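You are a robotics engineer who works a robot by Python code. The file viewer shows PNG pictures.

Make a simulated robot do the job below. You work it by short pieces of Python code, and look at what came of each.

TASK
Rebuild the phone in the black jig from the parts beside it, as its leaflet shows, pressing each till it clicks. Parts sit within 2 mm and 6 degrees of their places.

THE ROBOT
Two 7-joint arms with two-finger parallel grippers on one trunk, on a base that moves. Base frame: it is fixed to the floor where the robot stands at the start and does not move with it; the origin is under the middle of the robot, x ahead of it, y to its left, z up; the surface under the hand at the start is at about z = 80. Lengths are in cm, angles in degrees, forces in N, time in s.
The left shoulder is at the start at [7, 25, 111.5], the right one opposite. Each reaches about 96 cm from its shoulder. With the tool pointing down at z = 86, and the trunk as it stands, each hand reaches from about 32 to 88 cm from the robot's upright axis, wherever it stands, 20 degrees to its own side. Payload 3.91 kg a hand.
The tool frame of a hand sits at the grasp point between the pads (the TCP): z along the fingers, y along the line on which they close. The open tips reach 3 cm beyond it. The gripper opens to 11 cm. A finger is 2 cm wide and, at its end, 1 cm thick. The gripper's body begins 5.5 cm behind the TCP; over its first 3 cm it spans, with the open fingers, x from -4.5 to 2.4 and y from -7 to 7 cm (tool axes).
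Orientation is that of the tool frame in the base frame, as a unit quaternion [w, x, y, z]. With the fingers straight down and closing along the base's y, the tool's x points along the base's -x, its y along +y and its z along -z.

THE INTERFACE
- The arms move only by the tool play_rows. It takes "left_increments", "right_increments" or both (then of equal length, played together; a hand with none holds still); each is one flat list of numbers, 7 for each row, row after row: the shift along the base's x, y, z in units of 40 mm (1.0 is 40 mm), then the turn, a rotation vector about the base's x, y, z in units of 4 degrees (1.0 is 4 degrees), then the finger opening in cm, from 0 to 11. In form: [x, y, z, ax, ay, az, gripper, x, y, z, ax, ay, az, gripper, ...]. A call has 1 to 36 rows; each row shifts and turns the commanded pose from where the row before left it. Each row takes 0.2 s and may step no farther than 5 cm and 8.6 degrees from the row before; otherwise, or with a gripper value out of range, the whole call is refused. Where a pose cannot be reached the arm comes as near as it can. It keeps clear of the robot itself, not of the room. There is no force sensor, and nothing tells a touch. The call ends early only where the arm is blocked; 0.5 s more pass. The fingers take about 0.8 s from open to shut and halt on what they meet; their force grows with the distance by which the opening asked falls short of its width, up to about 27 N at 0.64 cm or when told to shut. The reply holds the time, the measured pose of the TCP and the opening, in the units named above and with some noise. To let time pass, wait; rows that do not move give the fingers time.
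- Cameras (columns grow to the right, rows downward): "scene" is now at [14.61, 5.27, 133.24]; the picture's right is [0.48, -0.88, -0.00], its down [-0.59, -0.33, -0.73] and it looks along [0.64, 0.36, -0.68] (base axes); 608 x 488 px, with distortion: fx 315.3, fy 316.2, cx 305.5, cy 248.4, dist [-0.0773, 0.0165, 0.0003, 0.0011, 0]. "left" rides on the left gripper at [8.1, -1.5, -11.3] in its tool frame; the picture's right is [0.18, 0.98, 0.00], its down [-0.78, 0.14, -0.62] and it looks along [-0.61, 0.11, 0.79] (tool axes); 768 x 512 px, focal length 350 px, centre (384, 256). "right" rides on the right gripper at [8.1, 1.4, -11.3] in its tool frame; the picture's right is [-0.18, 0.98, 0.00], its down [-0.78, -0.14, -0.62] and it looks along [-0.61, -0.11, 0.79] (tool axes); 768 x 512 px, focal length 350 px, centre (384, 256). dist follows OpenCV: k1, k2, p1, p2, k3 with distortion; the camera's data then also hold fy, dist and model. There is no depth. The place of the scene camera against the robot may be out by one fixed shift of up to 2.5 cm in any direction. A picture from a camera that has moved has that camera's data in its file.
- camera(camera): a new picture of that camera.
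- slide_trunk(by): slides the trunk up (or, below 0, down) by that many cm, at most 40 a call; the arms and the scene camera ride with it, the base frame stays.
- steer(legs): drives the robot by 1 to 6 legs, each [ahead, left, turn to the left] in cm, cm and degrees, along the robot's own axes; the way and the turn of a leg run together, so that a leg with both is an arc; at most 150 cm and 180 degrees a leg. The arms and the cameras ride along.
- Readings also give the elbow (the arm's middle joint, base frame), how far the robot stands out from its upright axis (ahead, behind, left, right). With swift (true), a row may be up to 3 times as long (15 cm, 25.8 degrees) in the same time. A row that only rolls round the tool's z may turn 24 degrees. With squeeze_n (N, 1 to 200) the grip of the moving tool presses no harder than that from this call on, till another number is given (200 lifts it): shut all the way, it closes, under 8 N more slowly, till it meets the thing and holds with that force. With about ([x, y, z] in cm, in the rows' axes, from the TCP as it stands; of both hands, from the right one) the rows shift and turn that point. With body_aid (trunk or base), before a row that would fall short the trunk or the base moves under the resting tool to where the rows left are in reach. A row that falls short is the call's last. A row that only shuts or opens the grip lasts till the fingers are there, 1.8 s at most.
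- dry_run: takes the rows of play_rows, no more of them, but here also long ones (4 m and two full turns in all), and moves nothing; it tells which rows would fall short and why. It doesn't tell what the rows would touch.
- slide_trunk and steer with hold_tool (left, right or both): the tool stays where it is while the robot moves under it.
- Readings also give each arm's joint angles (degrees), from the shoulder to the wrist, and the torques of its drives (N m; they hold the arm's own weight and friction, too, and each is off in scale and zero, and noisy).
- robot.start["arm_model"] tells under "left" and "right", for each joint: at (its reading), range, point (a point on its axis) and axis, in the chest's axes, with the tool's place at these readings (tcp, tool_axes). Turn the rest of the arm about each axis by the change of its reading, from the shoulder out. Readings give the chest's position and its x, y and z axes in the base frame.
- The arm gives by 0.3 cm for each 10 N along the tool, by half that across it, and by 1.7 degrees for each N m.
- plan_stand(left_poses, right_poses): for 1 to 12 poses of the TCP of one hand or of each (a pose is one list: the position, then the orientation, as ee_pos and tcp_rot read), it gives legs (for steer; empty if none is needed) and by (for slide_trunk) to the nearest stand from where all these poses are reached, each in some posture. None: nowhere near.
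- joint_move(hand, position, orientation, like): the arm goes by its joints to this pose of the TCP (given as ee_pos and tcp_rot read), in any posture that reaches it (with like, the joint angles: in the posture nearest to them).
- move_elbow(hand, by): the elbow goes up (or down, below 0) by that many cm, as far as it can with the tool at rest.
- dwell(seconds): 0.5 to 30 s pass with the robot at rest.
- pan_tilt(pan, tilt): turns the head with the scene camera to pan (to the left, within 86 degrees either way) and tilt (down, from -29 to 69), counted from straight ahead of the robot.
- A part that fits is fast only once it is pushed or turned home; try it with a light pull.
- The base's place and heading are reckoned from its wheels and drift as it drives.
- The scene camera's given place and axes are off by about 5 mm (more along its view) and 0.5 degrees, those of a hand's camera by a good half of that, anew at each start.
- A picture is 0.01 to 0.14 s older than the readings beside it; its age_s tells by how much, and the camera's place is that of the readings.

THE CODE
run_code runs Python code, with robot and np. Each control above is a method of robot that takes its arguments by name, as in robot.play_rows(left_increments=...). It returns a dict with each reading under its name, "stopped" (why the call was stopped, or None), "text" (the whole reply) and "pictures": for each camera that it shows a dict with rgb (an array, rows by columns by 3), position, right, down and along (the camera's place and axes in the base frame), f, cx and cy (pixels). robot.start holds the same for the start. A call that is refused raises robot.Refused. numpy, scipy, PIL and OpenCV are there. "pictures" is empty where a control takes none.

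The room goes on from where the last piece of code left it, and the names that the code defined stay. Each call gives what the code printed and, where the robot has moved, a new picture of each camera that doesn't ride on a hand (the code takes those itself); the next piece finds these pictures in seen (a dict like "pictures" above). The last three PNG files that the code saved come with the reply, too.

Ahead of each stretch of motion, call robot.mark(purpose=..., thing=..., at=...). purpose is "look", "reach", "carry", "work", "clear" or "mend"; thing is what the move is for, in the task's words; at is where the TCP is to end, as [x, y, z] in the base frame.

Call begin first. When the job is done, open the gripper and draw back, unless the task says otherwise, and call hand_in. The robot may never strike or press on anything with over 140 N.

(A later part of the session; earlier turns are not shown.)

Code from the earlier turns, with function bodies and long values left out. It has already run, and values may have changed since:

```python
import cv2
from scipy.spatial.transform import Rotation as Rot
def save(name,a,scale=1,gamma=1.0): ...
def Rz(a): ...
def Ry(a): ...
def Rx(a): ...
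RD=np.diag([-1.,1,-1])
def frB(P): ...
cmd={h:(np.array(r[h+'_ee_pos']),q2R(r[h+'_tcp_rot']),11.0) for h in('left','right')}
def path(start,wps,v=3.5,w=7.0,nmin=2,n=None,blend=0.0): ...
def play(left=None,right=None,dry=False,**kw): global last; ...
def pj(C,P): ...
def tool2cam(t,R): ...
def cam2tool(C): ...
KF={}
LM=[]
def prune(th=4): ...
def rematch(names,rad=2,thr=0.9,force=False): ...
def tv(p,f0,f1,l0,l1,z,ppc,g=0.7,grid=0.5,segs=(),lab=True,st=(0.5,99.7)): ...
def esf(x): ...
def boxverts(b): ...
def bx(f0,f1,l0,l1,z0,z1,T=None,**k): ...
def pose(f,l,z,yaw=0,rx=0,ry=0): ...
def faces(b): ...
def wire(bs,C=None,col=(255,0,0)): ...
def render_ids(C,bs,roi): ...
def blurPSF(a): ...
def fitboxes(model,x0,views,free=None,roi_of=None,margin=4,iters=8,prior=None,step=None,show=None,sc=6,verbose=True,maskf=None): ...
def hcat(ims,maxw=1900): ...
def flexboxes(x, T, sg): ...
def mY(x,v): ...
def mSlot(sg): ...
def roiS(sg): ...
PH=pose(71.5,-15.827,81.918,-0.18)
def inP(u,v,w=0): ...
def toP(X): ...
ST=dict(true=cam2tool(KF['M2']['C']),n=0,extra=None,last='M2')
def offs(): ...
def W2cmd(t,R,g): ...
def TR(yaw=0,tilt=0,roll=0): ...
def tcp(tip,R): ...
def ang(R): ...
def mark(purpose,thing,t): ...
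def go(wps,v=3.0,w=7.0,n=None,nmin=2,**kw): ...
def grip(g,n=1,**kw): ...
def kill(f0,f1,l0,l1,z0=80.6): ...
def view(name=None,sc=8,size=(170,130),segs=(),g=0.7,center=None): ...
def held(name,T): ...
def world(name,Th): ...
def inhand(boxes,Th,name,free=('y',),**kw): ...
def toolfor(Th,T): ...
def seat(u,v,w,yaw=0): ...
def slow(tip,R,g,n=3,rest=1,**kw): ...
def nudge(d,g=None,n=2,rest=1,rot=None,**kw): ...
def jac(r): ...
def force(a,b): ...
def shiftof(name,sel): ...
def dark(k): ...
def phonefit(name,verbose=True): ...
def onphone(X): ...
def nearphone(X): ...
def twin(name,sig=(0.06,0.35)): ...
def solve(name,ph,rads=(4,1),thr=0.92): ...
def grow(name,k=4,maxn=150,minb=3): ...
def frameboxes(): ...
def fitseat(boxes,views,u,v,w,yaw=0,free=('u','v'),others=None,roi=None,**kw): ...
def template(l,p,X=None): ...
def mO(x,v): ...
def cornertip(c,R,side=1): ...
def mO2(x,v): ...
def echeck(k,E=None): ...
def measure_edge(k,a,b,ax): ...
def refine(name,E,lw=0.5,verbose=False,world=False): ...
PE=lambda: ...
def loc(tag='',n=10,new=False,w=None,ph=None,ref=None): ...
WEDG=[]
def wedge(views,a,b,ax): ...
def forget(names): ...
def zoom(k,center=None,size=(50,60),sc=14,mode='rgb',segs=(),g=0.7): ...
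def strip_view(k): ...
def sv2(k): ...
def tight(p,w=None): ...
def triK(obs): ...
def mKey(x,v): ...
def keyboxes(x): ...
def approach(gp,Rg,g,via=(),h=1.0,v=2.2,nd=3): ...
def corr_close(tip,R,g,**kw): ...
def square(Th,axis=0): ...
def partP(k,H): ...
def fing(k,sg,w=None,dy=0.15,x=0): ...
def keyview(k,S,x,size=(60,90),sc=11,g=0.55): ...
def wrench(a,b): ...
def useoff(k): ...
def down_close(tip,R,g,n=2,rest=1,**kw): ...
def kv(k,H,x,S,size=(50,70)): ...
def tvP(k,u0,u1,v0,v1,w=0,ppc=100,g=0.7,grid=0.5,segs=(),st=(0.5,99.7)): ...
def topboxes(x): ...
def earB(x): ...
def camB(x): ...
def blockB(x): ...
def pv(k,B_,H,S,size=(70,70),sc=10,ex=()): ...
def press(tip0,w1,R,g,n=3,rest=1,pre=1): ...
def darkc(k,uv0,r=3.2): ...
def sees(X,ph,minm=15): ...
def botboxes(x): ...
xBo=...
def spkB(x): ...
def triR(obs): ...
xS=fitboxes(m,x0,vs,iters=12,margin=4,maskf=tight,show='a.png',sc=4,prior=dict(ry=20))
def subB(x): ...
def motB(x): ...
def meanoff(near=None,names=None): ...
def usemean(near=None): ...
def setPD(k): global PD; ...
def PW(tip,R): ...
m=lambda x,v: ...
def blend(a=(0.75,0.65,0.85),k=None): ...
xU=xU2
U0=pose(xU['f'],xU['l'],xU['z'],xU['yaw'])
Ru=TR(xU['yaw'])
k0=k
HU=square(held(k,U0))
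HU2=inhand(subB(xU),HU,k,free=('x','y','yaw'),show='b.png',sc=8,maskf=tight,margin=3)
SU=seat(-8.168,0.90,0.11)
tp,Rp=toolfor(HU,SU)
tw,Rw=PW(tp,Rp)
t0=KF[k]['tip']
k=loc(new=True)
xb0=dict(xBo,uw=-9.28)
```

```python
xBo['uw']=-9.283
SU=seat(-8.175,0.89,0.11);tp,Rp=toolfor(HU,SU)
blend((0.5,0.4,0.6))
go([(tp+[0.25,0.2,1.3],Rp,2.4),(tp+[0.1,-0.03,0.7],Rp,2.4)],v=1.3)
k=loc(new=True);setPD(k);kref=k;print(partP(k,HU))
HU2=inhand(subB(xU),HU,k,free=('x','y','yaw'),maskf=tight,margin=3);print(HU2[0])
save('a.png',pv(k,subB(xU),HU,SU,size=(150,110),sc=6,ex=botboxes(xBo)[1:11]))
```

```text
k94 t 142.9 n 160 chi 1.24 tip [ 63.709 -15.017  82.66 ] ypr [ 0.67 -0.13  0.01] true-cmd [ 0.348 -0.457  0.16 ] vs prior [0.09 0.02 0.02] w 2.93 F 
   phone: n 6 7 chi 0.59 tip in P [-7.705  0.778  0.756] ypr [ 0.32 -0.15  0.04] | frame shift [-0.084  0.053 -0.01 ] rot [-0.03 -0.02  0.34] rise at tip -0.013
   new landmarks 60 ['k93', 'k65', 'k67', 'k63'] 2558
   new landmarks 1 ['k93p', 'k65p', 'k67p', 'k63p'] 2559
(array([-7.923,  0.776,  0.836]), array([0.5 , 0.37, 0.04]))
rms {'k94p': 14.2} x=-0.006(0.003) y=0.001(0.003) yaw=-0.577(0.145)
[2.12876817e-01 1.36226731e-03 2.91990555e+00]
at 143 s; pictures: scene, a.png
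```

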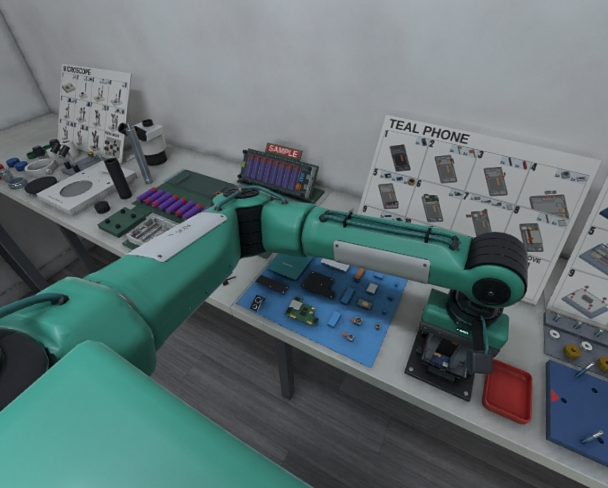

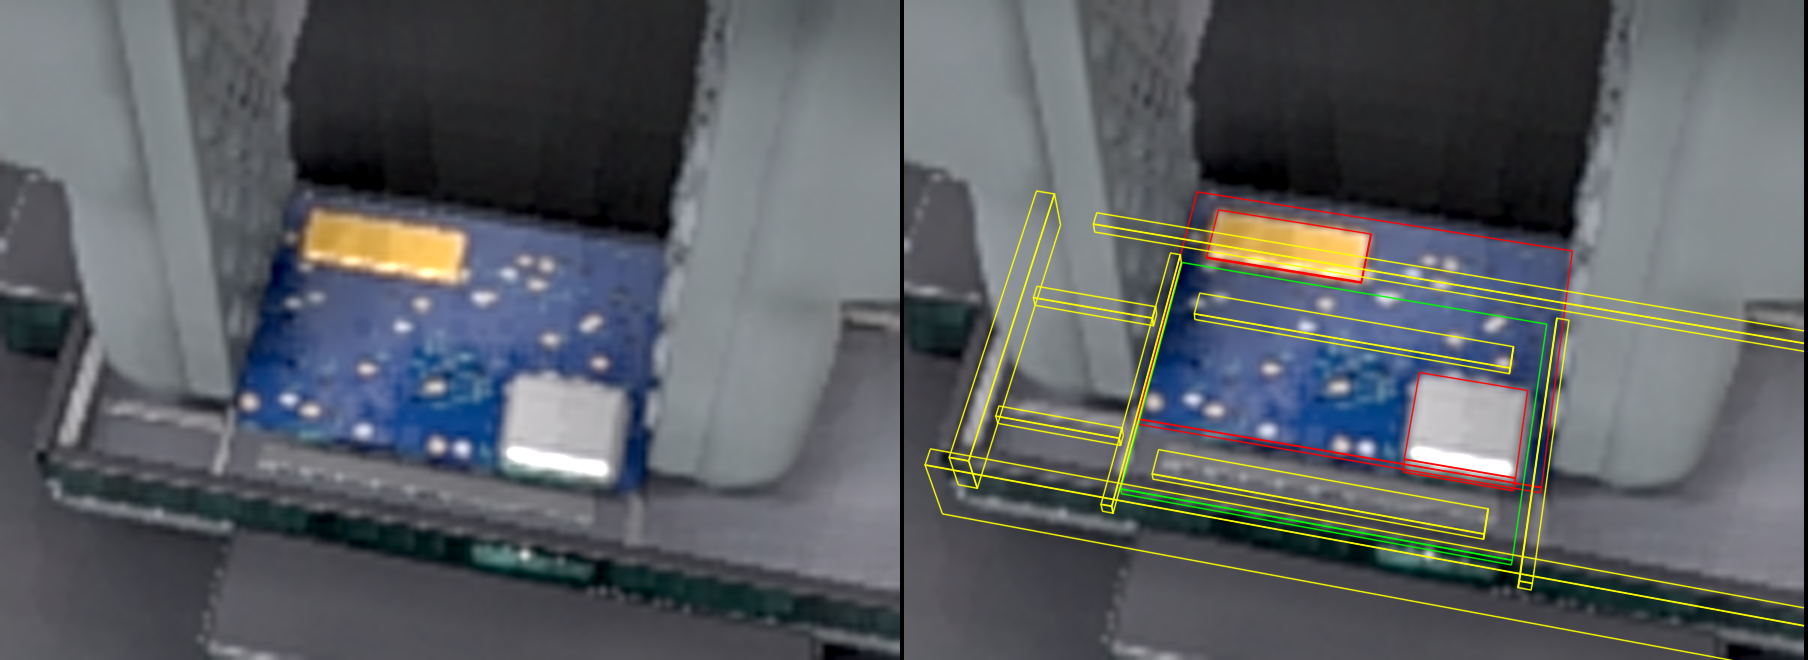

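```python
print(WEDG)
Xs=np.array([toP(l['X']) for l in LM if l['ph'] and l['alive']]);print(np.histogram(Xs[:,0],bins=np.arange(-10,8,2)))
save('a.png',KF['k94']['rgb'][::-1,::-1],2,0.8)
```

```text
[]
(array([  1,  39,  59, 103, 107, 193,  78, 119]), array([-10,  -8,  -6,  -4,  -2,   0,   2,   4,   6]))
at 143 s; pictures: a.png
```

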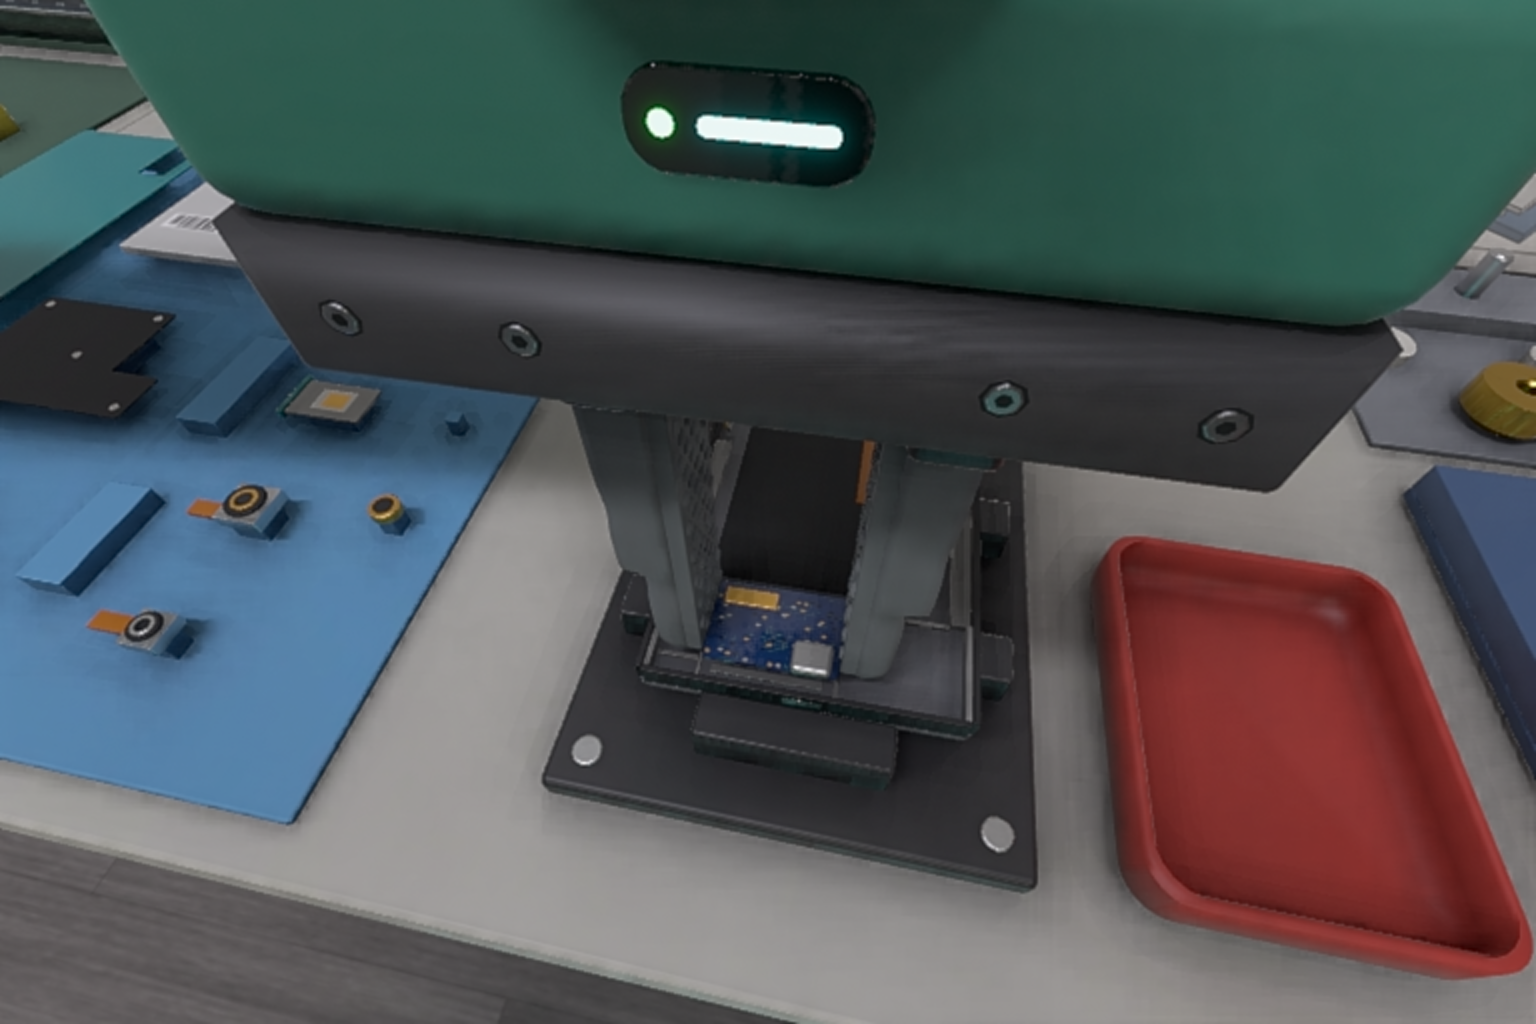

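```python
PP=dict(du=0.0,dv=0.078,yaw=0.78)   # planar pose of the phone (shift of its origin in phone axes, turn)
def phT(x): return (inP(x['du'],x['dv'],0),PH[1]@Rz(x['yaw']))
def moved(bs,T):
    """boxes given in the map's phone pose -> boxes for phone pose T"""
    dR=T[1]@PH[1].T;o=[]
    for b in bs:
        t,R=b['T'];o.append(dict(b,T=(dR@(t-PH[0])+T[0],dR@R)))
    return o
def hullmask(p,bs,grow_=2):
    m=np.ones((512,768),np.uint8)
    for b in bs: cv2.fillConvexPoly(m,np.round(cv2.convexHull(pj(p['C'],boxverts(b)).astype(np.float32))[:,0]).astype(np.int32),0)
    return cv2.erode(m,np.ones((2*grow_+1,)*2)).astype(np.float32)
def phonefit(k,boxes,roi,hide=lambda k:[],at=(-8.2,0),free=('a','b','yaw'),show=None,pr=(0.1,0.1,0.5),margin=3,sc=6):
    """planar pose of the phone from box edges; makes the phone-relative twin of keyframe k"""
    global PP,PD
    k=k.rstrip('p');p=KF[k];q0=np.array([*at,0.]);T0=phT(PP);c0=T0[0]+T0[1]@q0
    def Tof(x):
        R=PH[1]@Rz(x['yaw']);return (c0+[x['a'],x['b'],x['c']]-R@q0,R)
    mk=tight(p)*hullmask(p,hide(k))
    x=fitboxes(lambda x,v:moved(boxes,Tof(x)),dict(a=0,b=0,c=0,yaw=PP['yaw']),[k],free=list(free),roi_of=lambda x,v:moved(roi,Tof(x)),margin=margin,iters=7,maskf=lambda p_:mk,show=show,sc=sc,prior=dict(a=pr[0],b=pr[1],yaw=pr[2],c=0.03),step=dict(yaw=0.3))
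    T=Tof(x);d=PH[1].T@(T[0]-PH[0]);PP=dict(du=d[0],dv=d[1],yaw=x['yaw'])
    dR=T[1]@PH[1].T;PD=(dR,T[0]-dR@PH[0])
    forget([k+'p']);q=twin(k);t,R=cam2tool(p['C']);t2,R2=dR.T@(t-PD[1]),dR.T@R;q['C']=tool2cam(t2,R2);q['tip']=t2+R2@[0,0,3.];q['R']=R2;q['skip']=True
    ST.update(true=(t2,R2),last=k+'p')
    print('   phonefit',{a:round(float(b),3) for a,b in PP.items()},'tip in P',toP(q['tip']).round(3),ang(R2).round(2))
    return k+'p'
def outerboxes():
    T=PH;return [bx(-9.41,-2,-3.755,3.755,-.25,-.1,T,g=0)]
BOT=lambda:botboxes(xBo)+[bx(-6.364,0.785,-2.78,2.78,0,.004,PH,g=15),bx(-6.4,0,-3.625,3.625,-.1,0,PH,g=0)]
ROIB=[bx(-9.3,-6.0,-3.65,3.65,0.3,0.57,PH)]
k=phonefit('k93',BOT(),ROIB,hide=lambda k:subB(xU)(world(k,HU)),margin=2)
k=phonefit('k94',BOT(),ROIB,hide=lambda k:subB(xU)(world(k,HU)),show='b.png',margin=2);print(partP(k,HU))
save('a.png',pv(k,subB(xU),HU,SU,size=(190,110),sc=5,ex=botboxes(xBo)[1:11]))
```

```text
rms {'k93': 7.5} a=0.011(0.001) b=-0.007(0.001) yaw=0.957(0.026)
   phonefit {'du': 0.011, 'dv': 0.097, 'yaw': 0.957} tip in P [-6.602  3.56   2.674] [-0.24 -0.08 -0.15]
rms {'k94': 5.4} a=0.008(0.003) b=0.000(0.001) yaw=0.735(0.041)
   phonefit {'du': 0.02, 'dv': 0.065, 'yaw': 0.735} tip in P [-7.804  0.82   0.742] [-0.07 -0.13  0.01]
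(array([-8.022,  0.82 ,  0.823]), array([0.11, 0.35, 0.01]))
at 143 s; pictures: b.png, a.png
```

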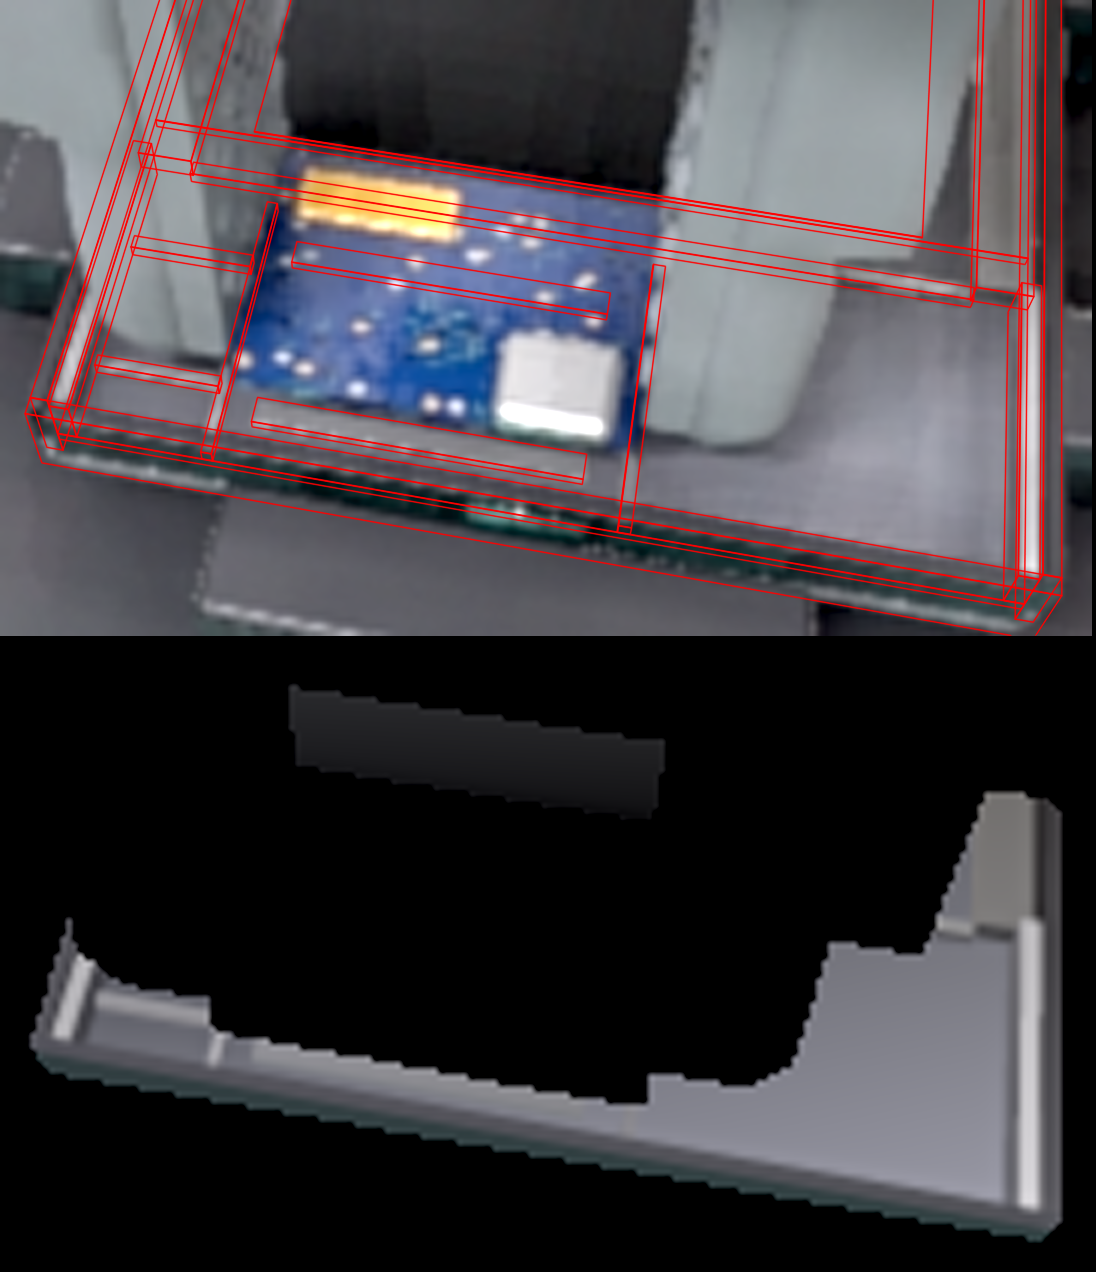

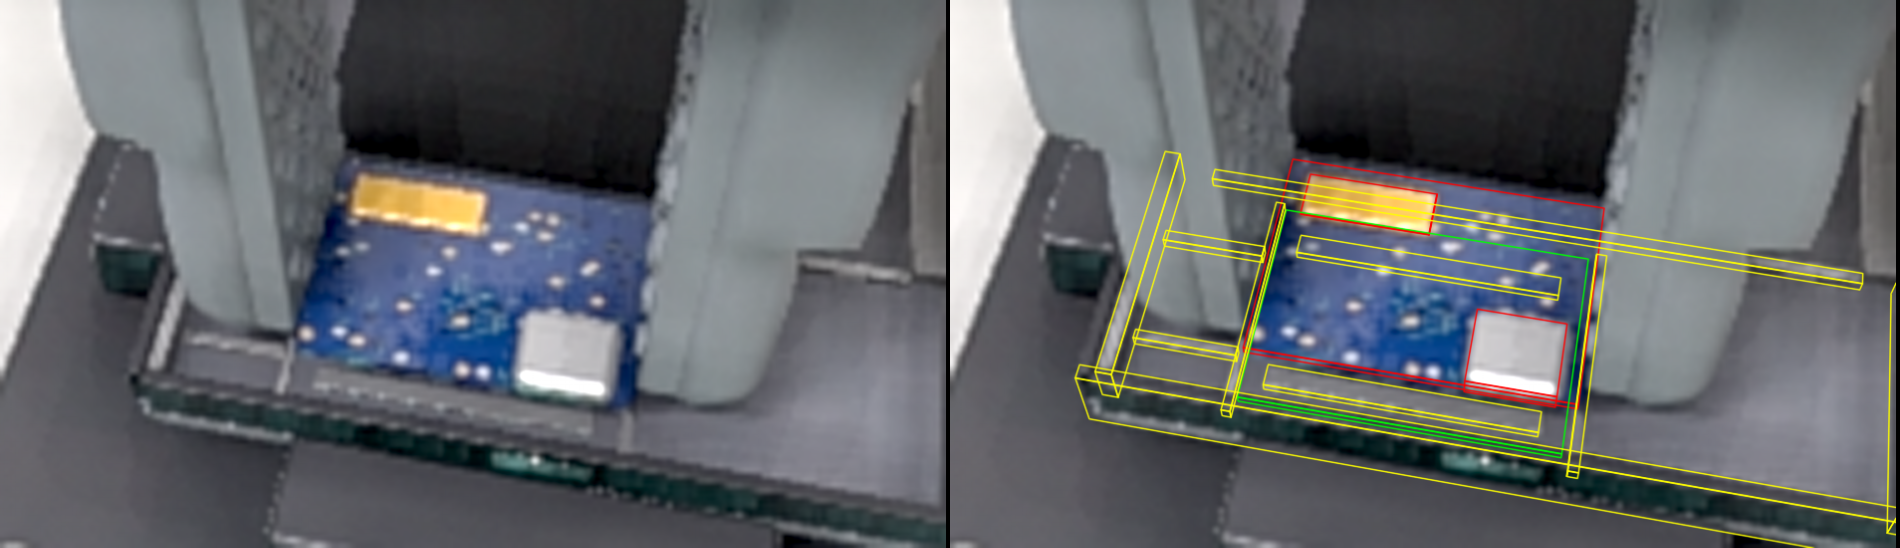

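```python
def locB(hide=lambda k:[],ref=None,new=False,boxes=None,roi=None,**kw):
    k=loc(ph=False,ref=ref,new=False)
    forget([k+'p']);KF.pop(k+'p',None)
    if new: C_=KF[k]['C'];grow(k);KF[k]['C']=C_
    return phonefit(k,boxes or BOT(),roi or ROIB,hide=hide,margin=kw.pop('margin',2),**kw)
blend()
tp,Rp=toolfor(HU,seat(-8.13,0.88,0.24))
slow(tp,Rp,2.4,n=3,rest=0)
hU=lambda k:subB(xU)(world(k,HU))
k=locB(hU,ref='k94');print(partP(k,HU))
save('a.png',pv(k,subB(xU),HU,SU,size=(150,100),sc=6,ex=botboxes(xBo)[1:11]))
```

```text
k95 t 143.7 n 193 chi 1.21 tip [ 63.542 -15.012  82.161] ypr [0.16 0.22 0.29] true-cmd [ 0.259 -0.515  0.243] vs prior [0.09 0.03 0.02] w 2.93 F [ 0.  -0.2 -0.5]
rms {'k95': 5.5} a=-0.002(0.002) b=-0.000(0.001) yaw=0.726(0.032)
   phonefit {'du': 0.017, 'dv': 0.064, 'yaw': 0.726} tip in P [-7.968  0.827  0.243] [-0.56  0.22  0.29]
(array([-8.187,  0.829,  0.323]), array([-0.38, -0.  ,  0.29]))
at 144 s; pictures: scene, a.png
```

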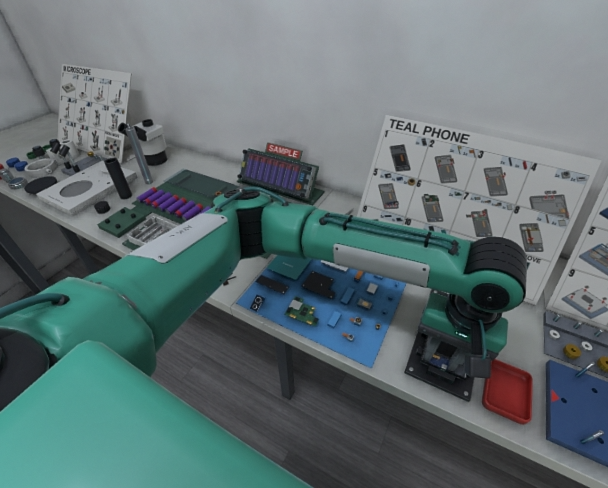

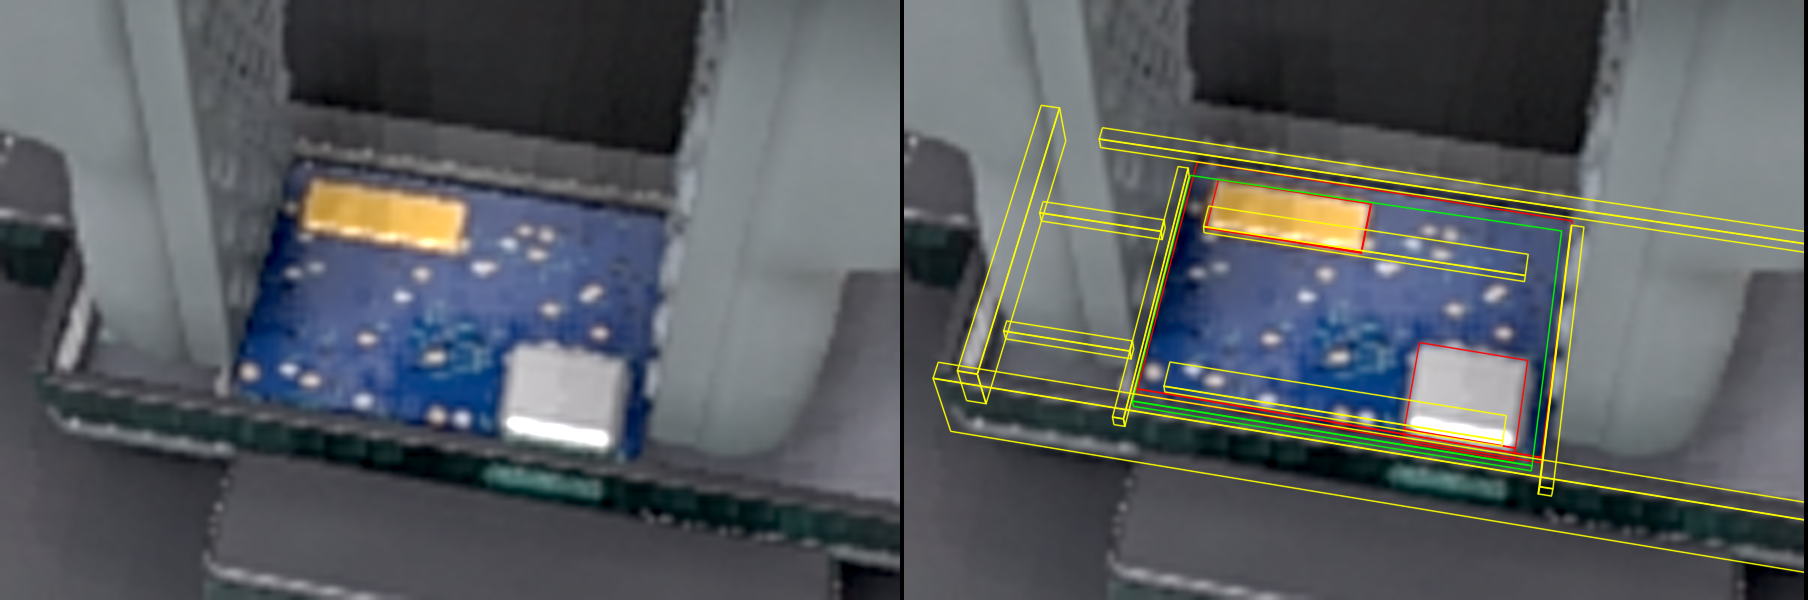

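```python
nudge([0.02,0.055,-0.1],n=1,rest=0)
k=locB(hU,ref='k94');print(partP(k,HU))
```

```text
k96 t 144.1 n 182 chi 1.06 tip [ 63.543 -14.923  82.089] ypr [0.16 0.26 0.29] true-cmd [ 0.238 -0.481  0.27 ] vs prior [0.13 0.01 0.03] w 2.93 F [ 0.2 -0.  -0.2]
rms {'k96': 5.5} a=0.002(0.003) b=-0.002(0.002) yaw=0.724(0.045)
   phonefit {'du': 0.02, 'dv': 0.062, 'yaw': 0.724} tip in P [-7.968  0.918  0.171] [-0.57  0.26  0.29]
(array([-8.187,  0.919,  0.25 ]), array([-0.39, -0.05,  0.29]))
at 144 s; pictures: scene
```

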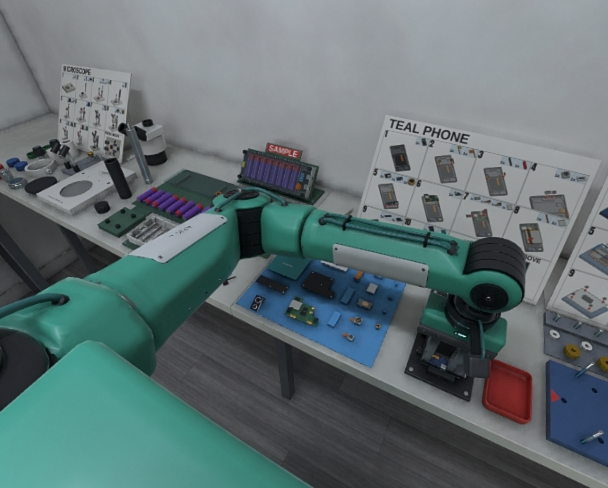

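```python
c=cmd['left'];P2=(c[0],c[1],3.12);Rp=TR(-0.18,0,0)
mark('work','sub-board',tcp(inP(-7.45,0.95,0.2),Rp))
P3=(c[0]+frB(np.array([0.05,-0.03,0.55])),c[1],3.12)
play([P2]+path(P2,[P3],n=2),squeeze_n=200)
k=locB(lambda k:moved(subB(xU)(seat(-8.18,0.9,0.2)),phT(PP)),ref='k94');kref=k
e=fitseat(subB(xU),[k],-8.18,0.9,0.2,0,free=('u','v','yaw'),others=botboxes(xBo),show='a.png',sc=8,maskf=tight,margin=3)
```

```text
k97 t 145.2 n 207 chi 1.11 tip [ 63.621 -14.927  82.641] ypr [0.16 0.22 0.26] true-cmd [ 0.268 -0.453  0.272] vs prior [ 0.12 -0.11  0.04] w 3.16 F [ 0.2 -0.3 -0.2]
rms {'k97': 5.2} a=-0.020(0.002) b=0.076(0.001) yaw=-0.039(0.036)
   phonefit {'du': 0.0, 'dv': 0.029, 'yaw': -0.039} tip in P [-7.882  0.841  0.723] [0.19 0.22 0.26]
rms {'k97p': 13.0} u=-8.155(0.003) v=0.871(0.003) yaw=1.100(0.131)
at 145 s; pictures: scene, a.png
```

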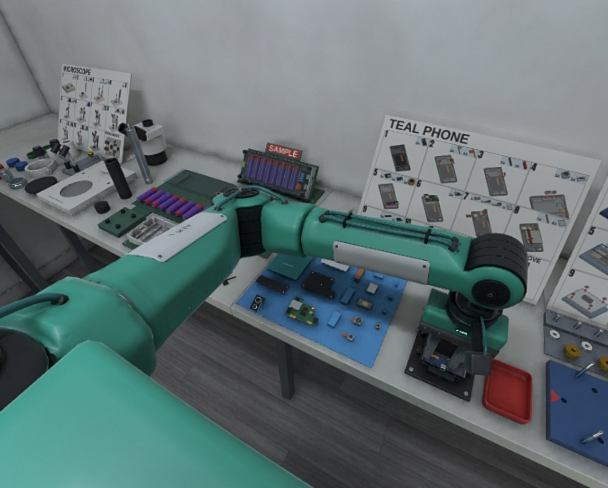

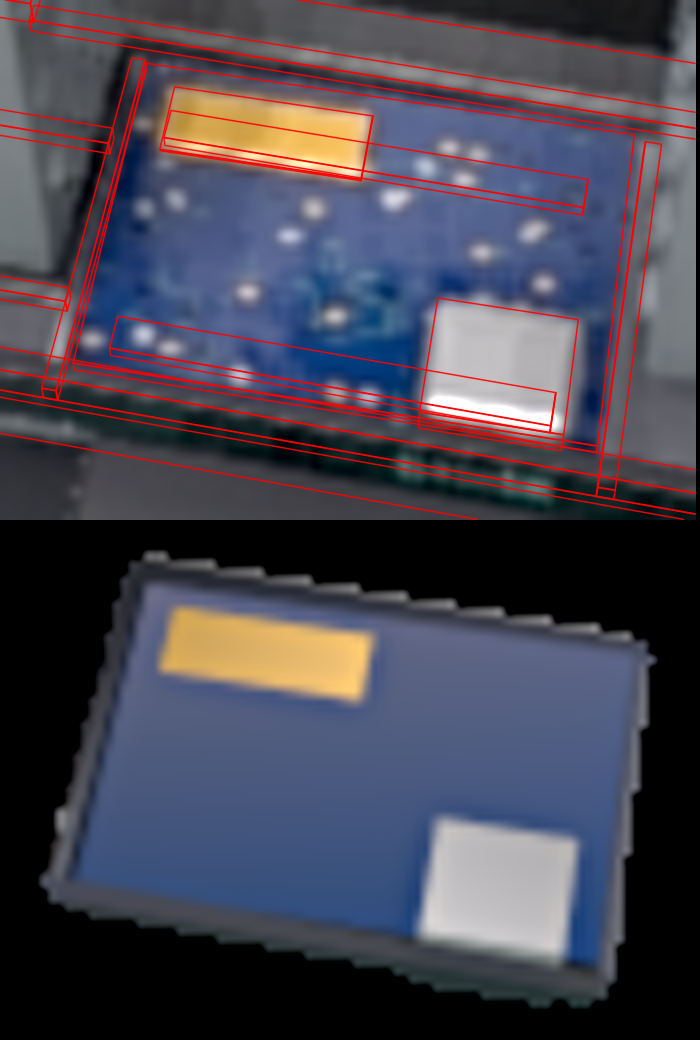

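```python
def press2(tip0,w1,R,g,n=3,rest=1,na=2):
    P0=W2cmd(tcp(tip0,R),R,g);t1=np.array(tip0,float);t1[2]=PH[0][2]+w1;P1=W2cmd(tcp(t1,R),R,g)
    return play([(a,b,float(g)) for a,b,_ in path(cmd['left'],[P0],n=na)]+path(P0,[P1],n=n)+[P1]*rest)
press2(inP(-7.40,1.05,0.66),-0.3,Rp,0.3)
k=locB(lambda k:moved(subB(xU)(seat(-8.18,0.9,0.2)),phT(PP)),ref=kref)
save('a.png',hcat([zoom(k,center=SU[0],size=(120,90),sc=7),zoom(k,center=SU[0],size=(120,90),sc=7,segs=wire(subB(xU)(SU),KF[k]['C'],(0,255,0)))]))
```

```text
k98 t 146.5 n 217 chi 1.08 tip [ 64.091 -14.76   82.054] ypr [ 0.12 -0.04 -0.34] true-cmd [ 0.256 -0.476  0.708] vs prior [0.04 0.03 0.02] w 0.27 F [-0.7  1.  10.9]
rms {'k98': 7.2} a=-0.005(0.002) b=-0.014(0.001) yaw=0.130(0.030)
   phonefit {'du': -0.005, 'dv': 0.039, 'yaw': 0.13} tip in P [-7.405  1.022  0.136] [-0.01 -0.04 -0.34]
at 147 s; pictures: scene, a.png
```

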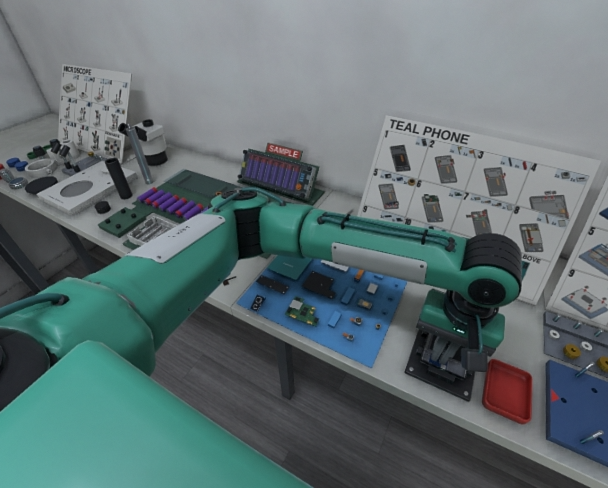

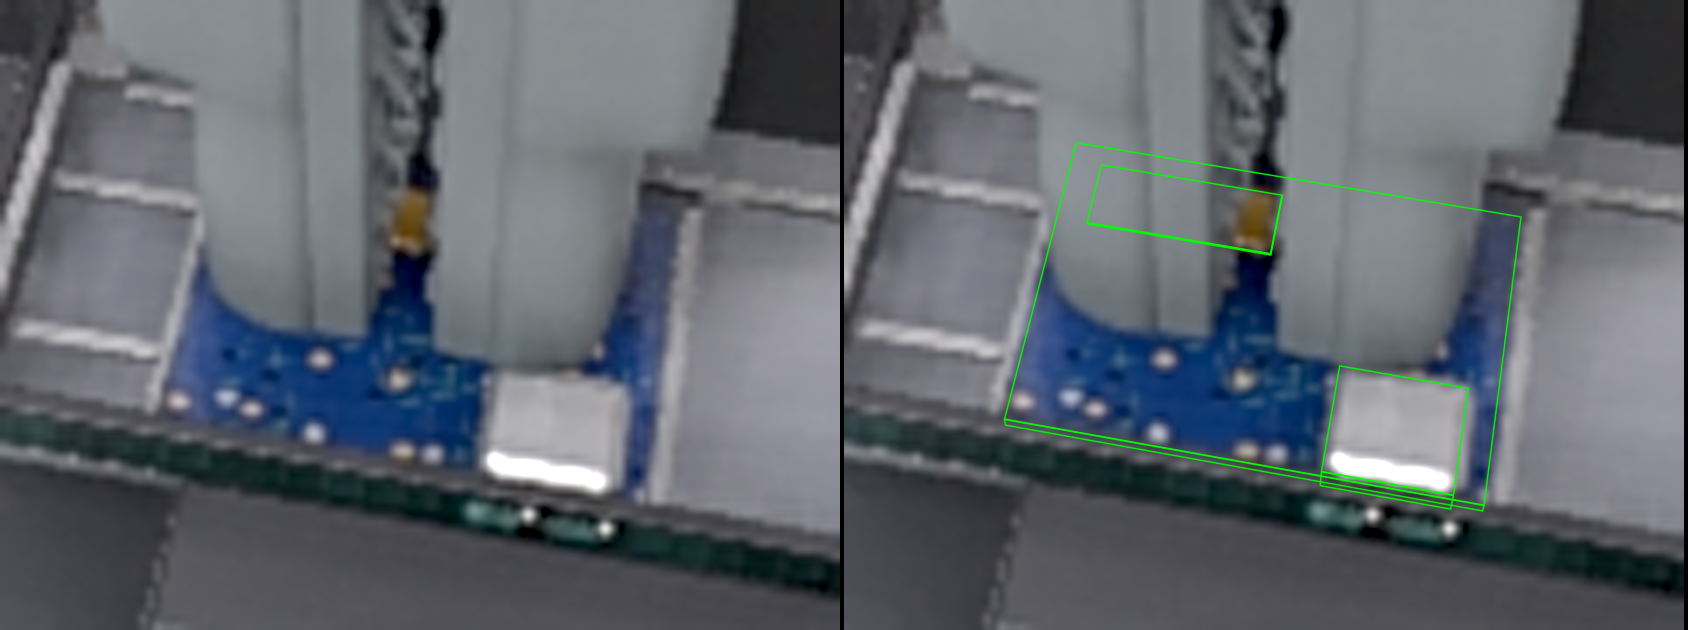

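```python
S0=pose(xS['f'],xS['l'],xS['z'],xS['yaw'],-0.3,xS['ry']);Rs=S0[1]@RD;nS=S0[1][:,2]
gS=S0[0]+S0[1]@[0.0,0,0.40-0.15];print(gS,ang(Rs))
t0=KF['k98']['tip'];usemean(gS)
mark('reach','speaker',tcp(gS,Rs))
go([(t0+[0,0,1.0],TR(),0.3),(t0+[2,1.5,2.6],TR(0,4),1.5),(gS+nS*3+[-1,-1.5,1.0],TR(1.2,32),3.2),(gS+nS*1.7,Rs,3.2),(gS+nS*0.65,Rs,3.2)],v=2.6)
k=loc(new=True)
m=lambda x,v:spkB(x)(pose(x['f'],x['l'],x['z'],x['yaw'],x['rx'],x['ry']))+[bx(x['b0'],x['b1'],x['bl0'],x['bl1'],80.39,81.09,g=5)]
xS2=fitboxes(m,xS,[k,'k40','k39','k89','k90','k51'],free=['f','l','z','yaw','rx','ry','A','Bw','H','pu','pv','pa','pb'],iters=7,margin=3,maskf=tight,show='a.png',sc=5)
save('b.png',KF[k]['rgb'][::-1,::-1],2,0.8)
```

```text
[82.09332382  0.69336899 81.14809085] [ 1.32523623 34.6139056  -0.3       ]
k99 t 149.3 n 126 chi 1.10 tip [81.677  0.752 81.886] ypr [ 1.52 34.73 -0.39] true-cmd [ 0.148 -0.445  0.348] vs prior [ 0.01 -0.08 -0.02] w 3.12 F 
   new landmarks 37 ['k92', 'k53', 'k81', 'k69'] 2589
rms {'k99': 9.6, 'k40': 6.4, 'k39': 4.5, 'k89': 6.3, 'k90': 4.1, 'k51': 5.6} f=82.234(0.002) l=0.686(0.001) z=80.936(0.003) yaw=1.237(0.044) rx=-1.335(0.107) ry=-34.306(0.113) A=2.056(0.002) Bw=2.588(0.003) H=0.429(0.004) pu=-0.281(0.001) pv=-0.360(0.001) pa=1.014(0.001) pb=1.411(0.001)
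at 149 s; pictures: scene, a.png, b.png
```

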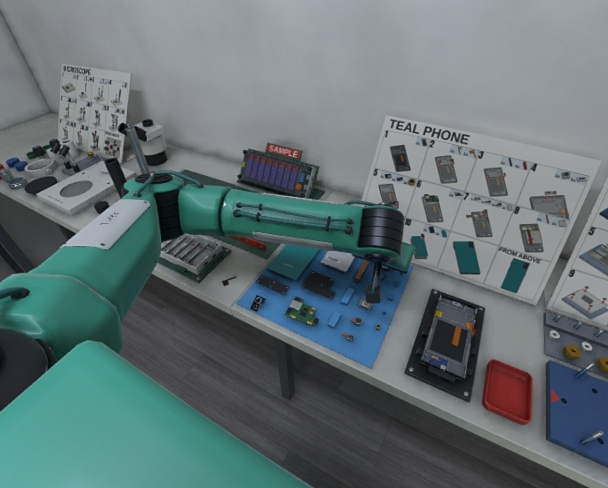

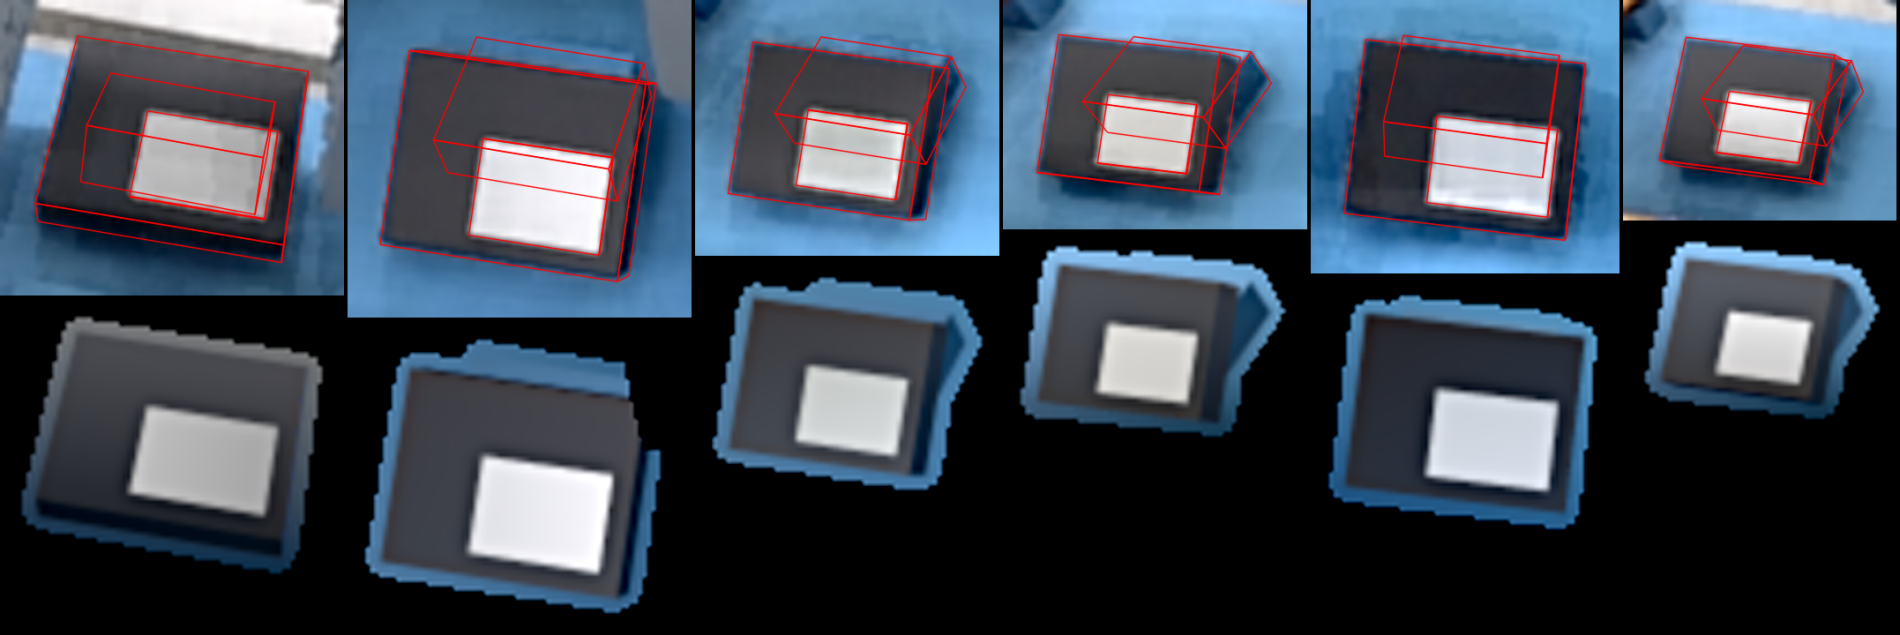

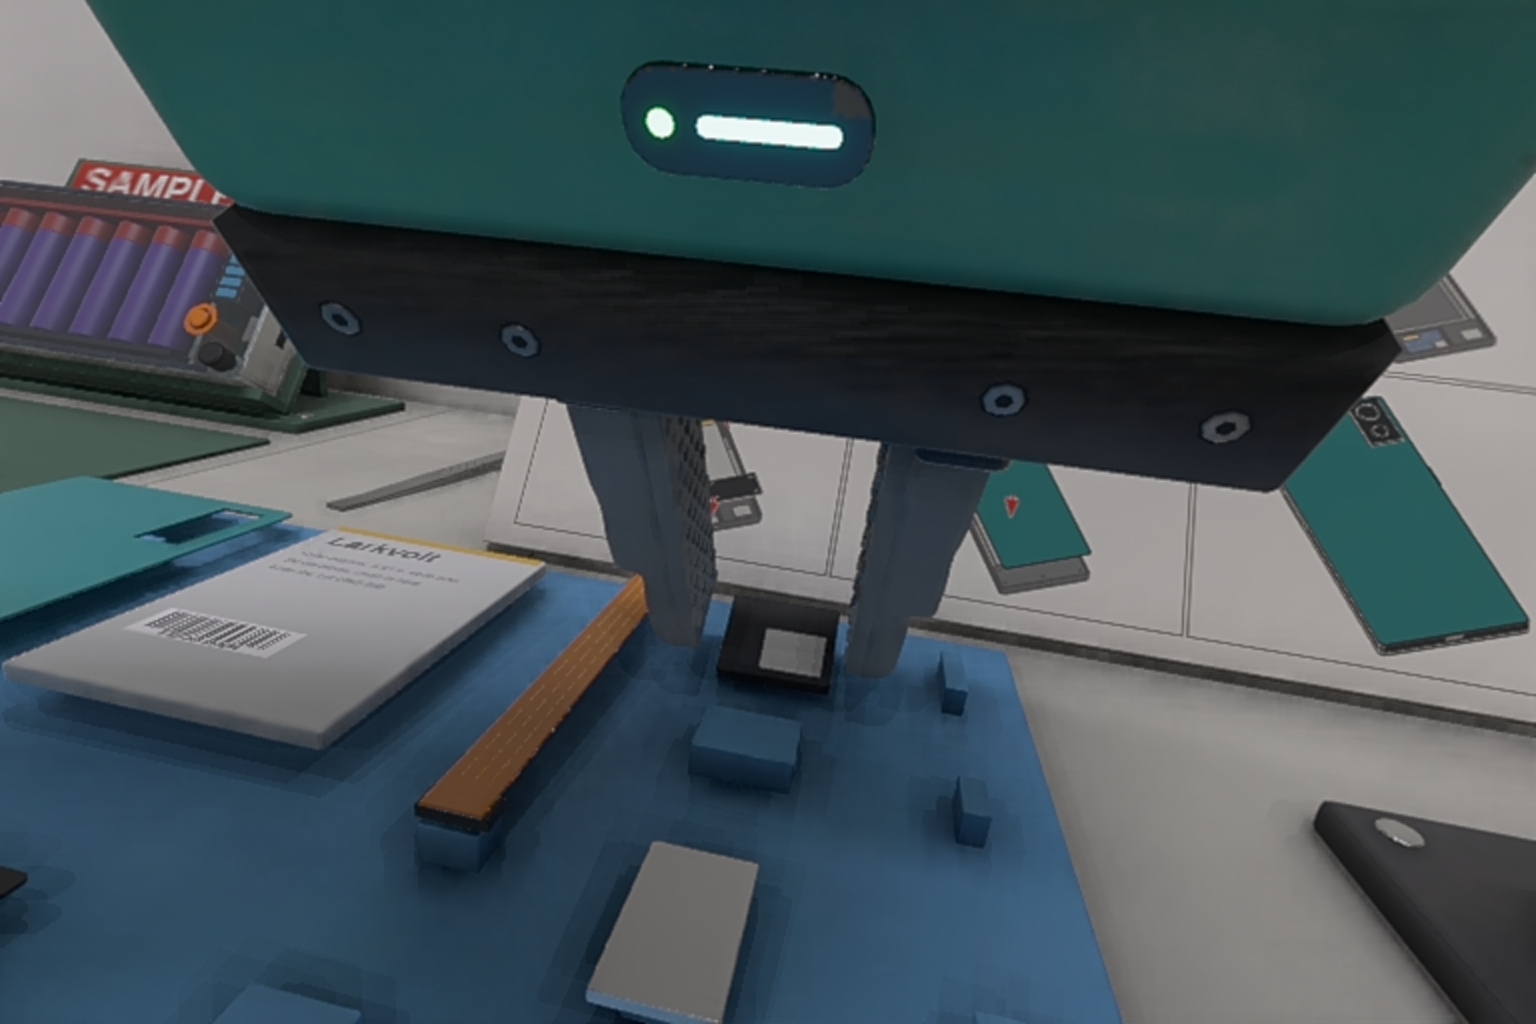

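```python
xS=xS2;S0=pose(xS['f'],xS['l'],xS['z'],xS['yaw'],-0.5,xS['ry']);Rs=S0[1]@RD;nS=S0[1][:,2]
gS=S0[0]+S0[1]@[0.0,0,0.255]
blend((0.85,0.7,0.9));slow(gS,Rs,3.15,n=2,rest=0)
k=loc();print(held(k,S0)[0],Rot.from_matrix(held(k,S0)[1]@RD.T).as_rotvec(degrees=True).round(2))
```

```text
k100 t 150.1 n 142 chi 0.99 tip [82.037  0.667 81.053] ypr [ 1.17 34.24 -0.62] true-cmd [ 0.106 -0.473  0.238] vs prior [-0.07 -0.    0.13] w 3.12 F 
[-0.09681857  0.01776707  3.20743727] [-0.16 -0.06 -0.05]
at 150 s; pictures: scene
```

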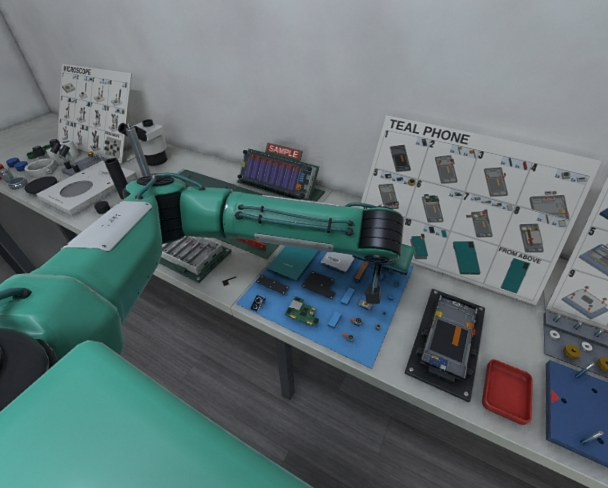

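```python
k0=k
grip(2.0,squeeze_n=15)
kill(80.8,83.3,-0.9,2.3,80.45)
k=loc(ref=k0)
HS=square(held(k,S0));print(HS[0],held(k,S0)[0])
HS0=inhand(spkB(xS),held(k0,S0),k0,free=('x','y','yaw'),maskf=tight,margin=3)
HS2=inhand(spkB(xS),HS,k,free=('x','y','yaw'),show='b.png',sc=8,maskf=tight,margin=3);print(HS2[0])
```

```text
k101 t 150.8 n 142 chi 0.88 tip [82.039  0.682 81.049] ypr [ 1.1  34.12 -0.54] true-cmd [ 0.113 -0.46   0.237] vs prior [-0.07 -0.07  0.07] w 2.61 F [-0.1 -0.4  0. ]
[-0.09777153  0.          3.20236355] [-9.77715267e-02  3.04816246e-03  3.20236355e+00]
rms {'k100': 9.8} x=0.001(0.001) y=0.004(0.001) yaw=-0.247(0.096)
rms {'k101': 6.7} x=-0.017(0.002) y=-0.005(0.002) yaw=-0.177(0.110)
[-0.1147394  -0.00525041  3.20236355]
at 151 s; pictures: scene, b.png
```

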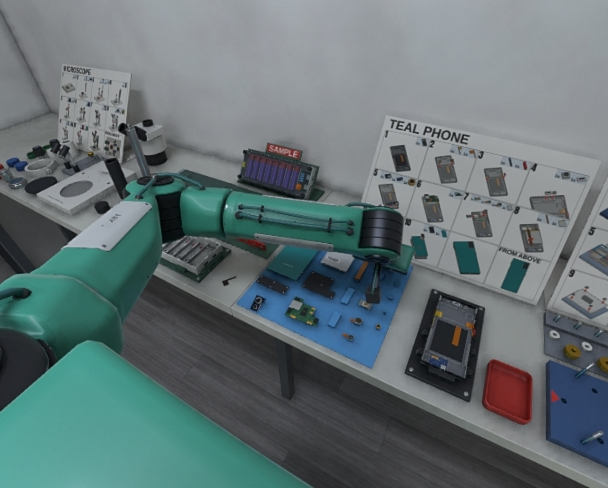

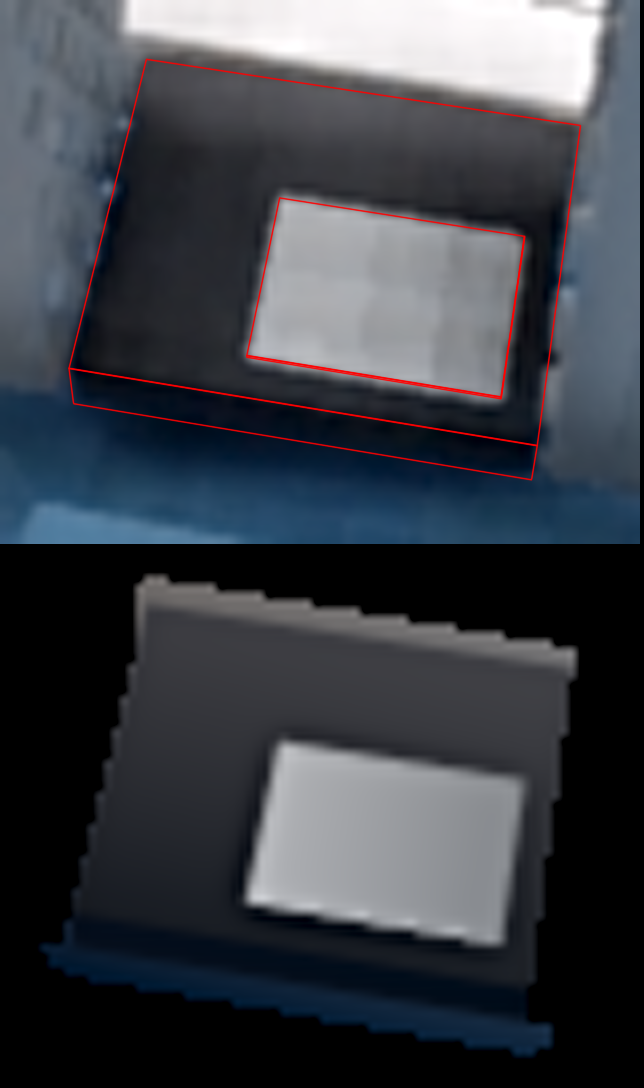

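```python
xS['Bw']=2.62;HS=(HS[0]+[-0.012,0,0],HS[1])
def seatR(u,v,w,yaw=0,rx=0,ry=0): return (inP(u,v,w),PH[1]@Rz(yaw)@Ry(ry)@Rx(rx))
SS=seat(-8.175,-2.116,0.0);tp,Rp=toolfor(HS,seatR(-8.12,-2.09,0.75,rx=-2.5));tw,Rw=PW(tp,Rp)
mark('carry','speaker',tcp(tw-[0,0,0.45],Rw))
t0=KF[k]['tip'];usemean(tw)
go([(t0+nS*0.5+[0,0,0.7],Rs,2.0),(t0+[-3,-2,3.2],TR(1,29),2.0),(tw+[1.2,1.5,2.2],TR(0,2,-2.5),2.0),(tw+[0,0,0.7],Rw,2.0),(tw,Rw,2.0)],v=2.6)
subS=lambda:[dict(b,g=40+i) for i,b in enumerate(subB(xU)(seat(-8.175,0.89,0.1)))]
hS=lambda k:spkB(xS)(world(k,HS))+moved(subS(),phT(PP))
k=locB(hS,show='b.png');kref=k;print(partP(k,HS))
HS2=inhand(spkB(xS),HS,k,free=('x','y','yaw'),maskf=tight,margin=3);print(HS2[0])
save('a.png',pv(k,spkB(xS),HS,SS,size=(190,110),sc=5,ex=botboxes(xBo)[1:11]+subS()))
```

```text
k102 t 153.9 n 227 chi 1.19 tip [ 63.441 -17.66   82.962] ypr [ 0.07 -0.08 -2.61] true-cmd [ 0.402 -0.228  0.278] vs prior [0.03 0.09 0.05] w 2.59 F 
Traceback (most recent call last):
  File "code157", line 21, in phonefit
    x=fitboxes(lambda x,v:moved(boxes,Tof(x)),dict(a=0,b=0,c=0,yaw=PP['yaw']),[k],free=list(free),roi_of=lambda x,v:moved(roi,Tof(x)),margin=margin,iters=7,maskf=lambda p_:mk,show=show,sc=sc,prior=dict(a=pr[0],b=pr[1],yaw=pr[2],c=0.03),step=dict(yaw=0.3))
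  File "code27", line 81, in fitboxes
    r=synth(d,x,True)-d['I'];rn=np.sqrt((r**2).mean(1));sg=max(np.median(rn)*1.5,2.0);d['w']=1/(1+(rn/(2.5*sg))**2);d['r']=r;rms.append(round(float(np.sqrt((r**2).mean())),1))
      ~~~~~^^^^^^^^^^
  File "code27", line 69, in synth
    ids=render_ids(d['p']['C'],model(xx,d['v']),d['roi']);W,H=d['roi'][2:]
  File "code27", line 36, in render_ids
    u0,v0,W,H=roi;ids=np.zeros((H*SS,W*SS),np.int16);zb=np.zeros((H*SS,W*SS),np.float32)
                      ~~~~~~~~^^^^^^^^^^^^^^^^^^^^^^
TypeError: 'tuple' object cannot be interpreted as an integer
at 154 s; pictures: scene
```

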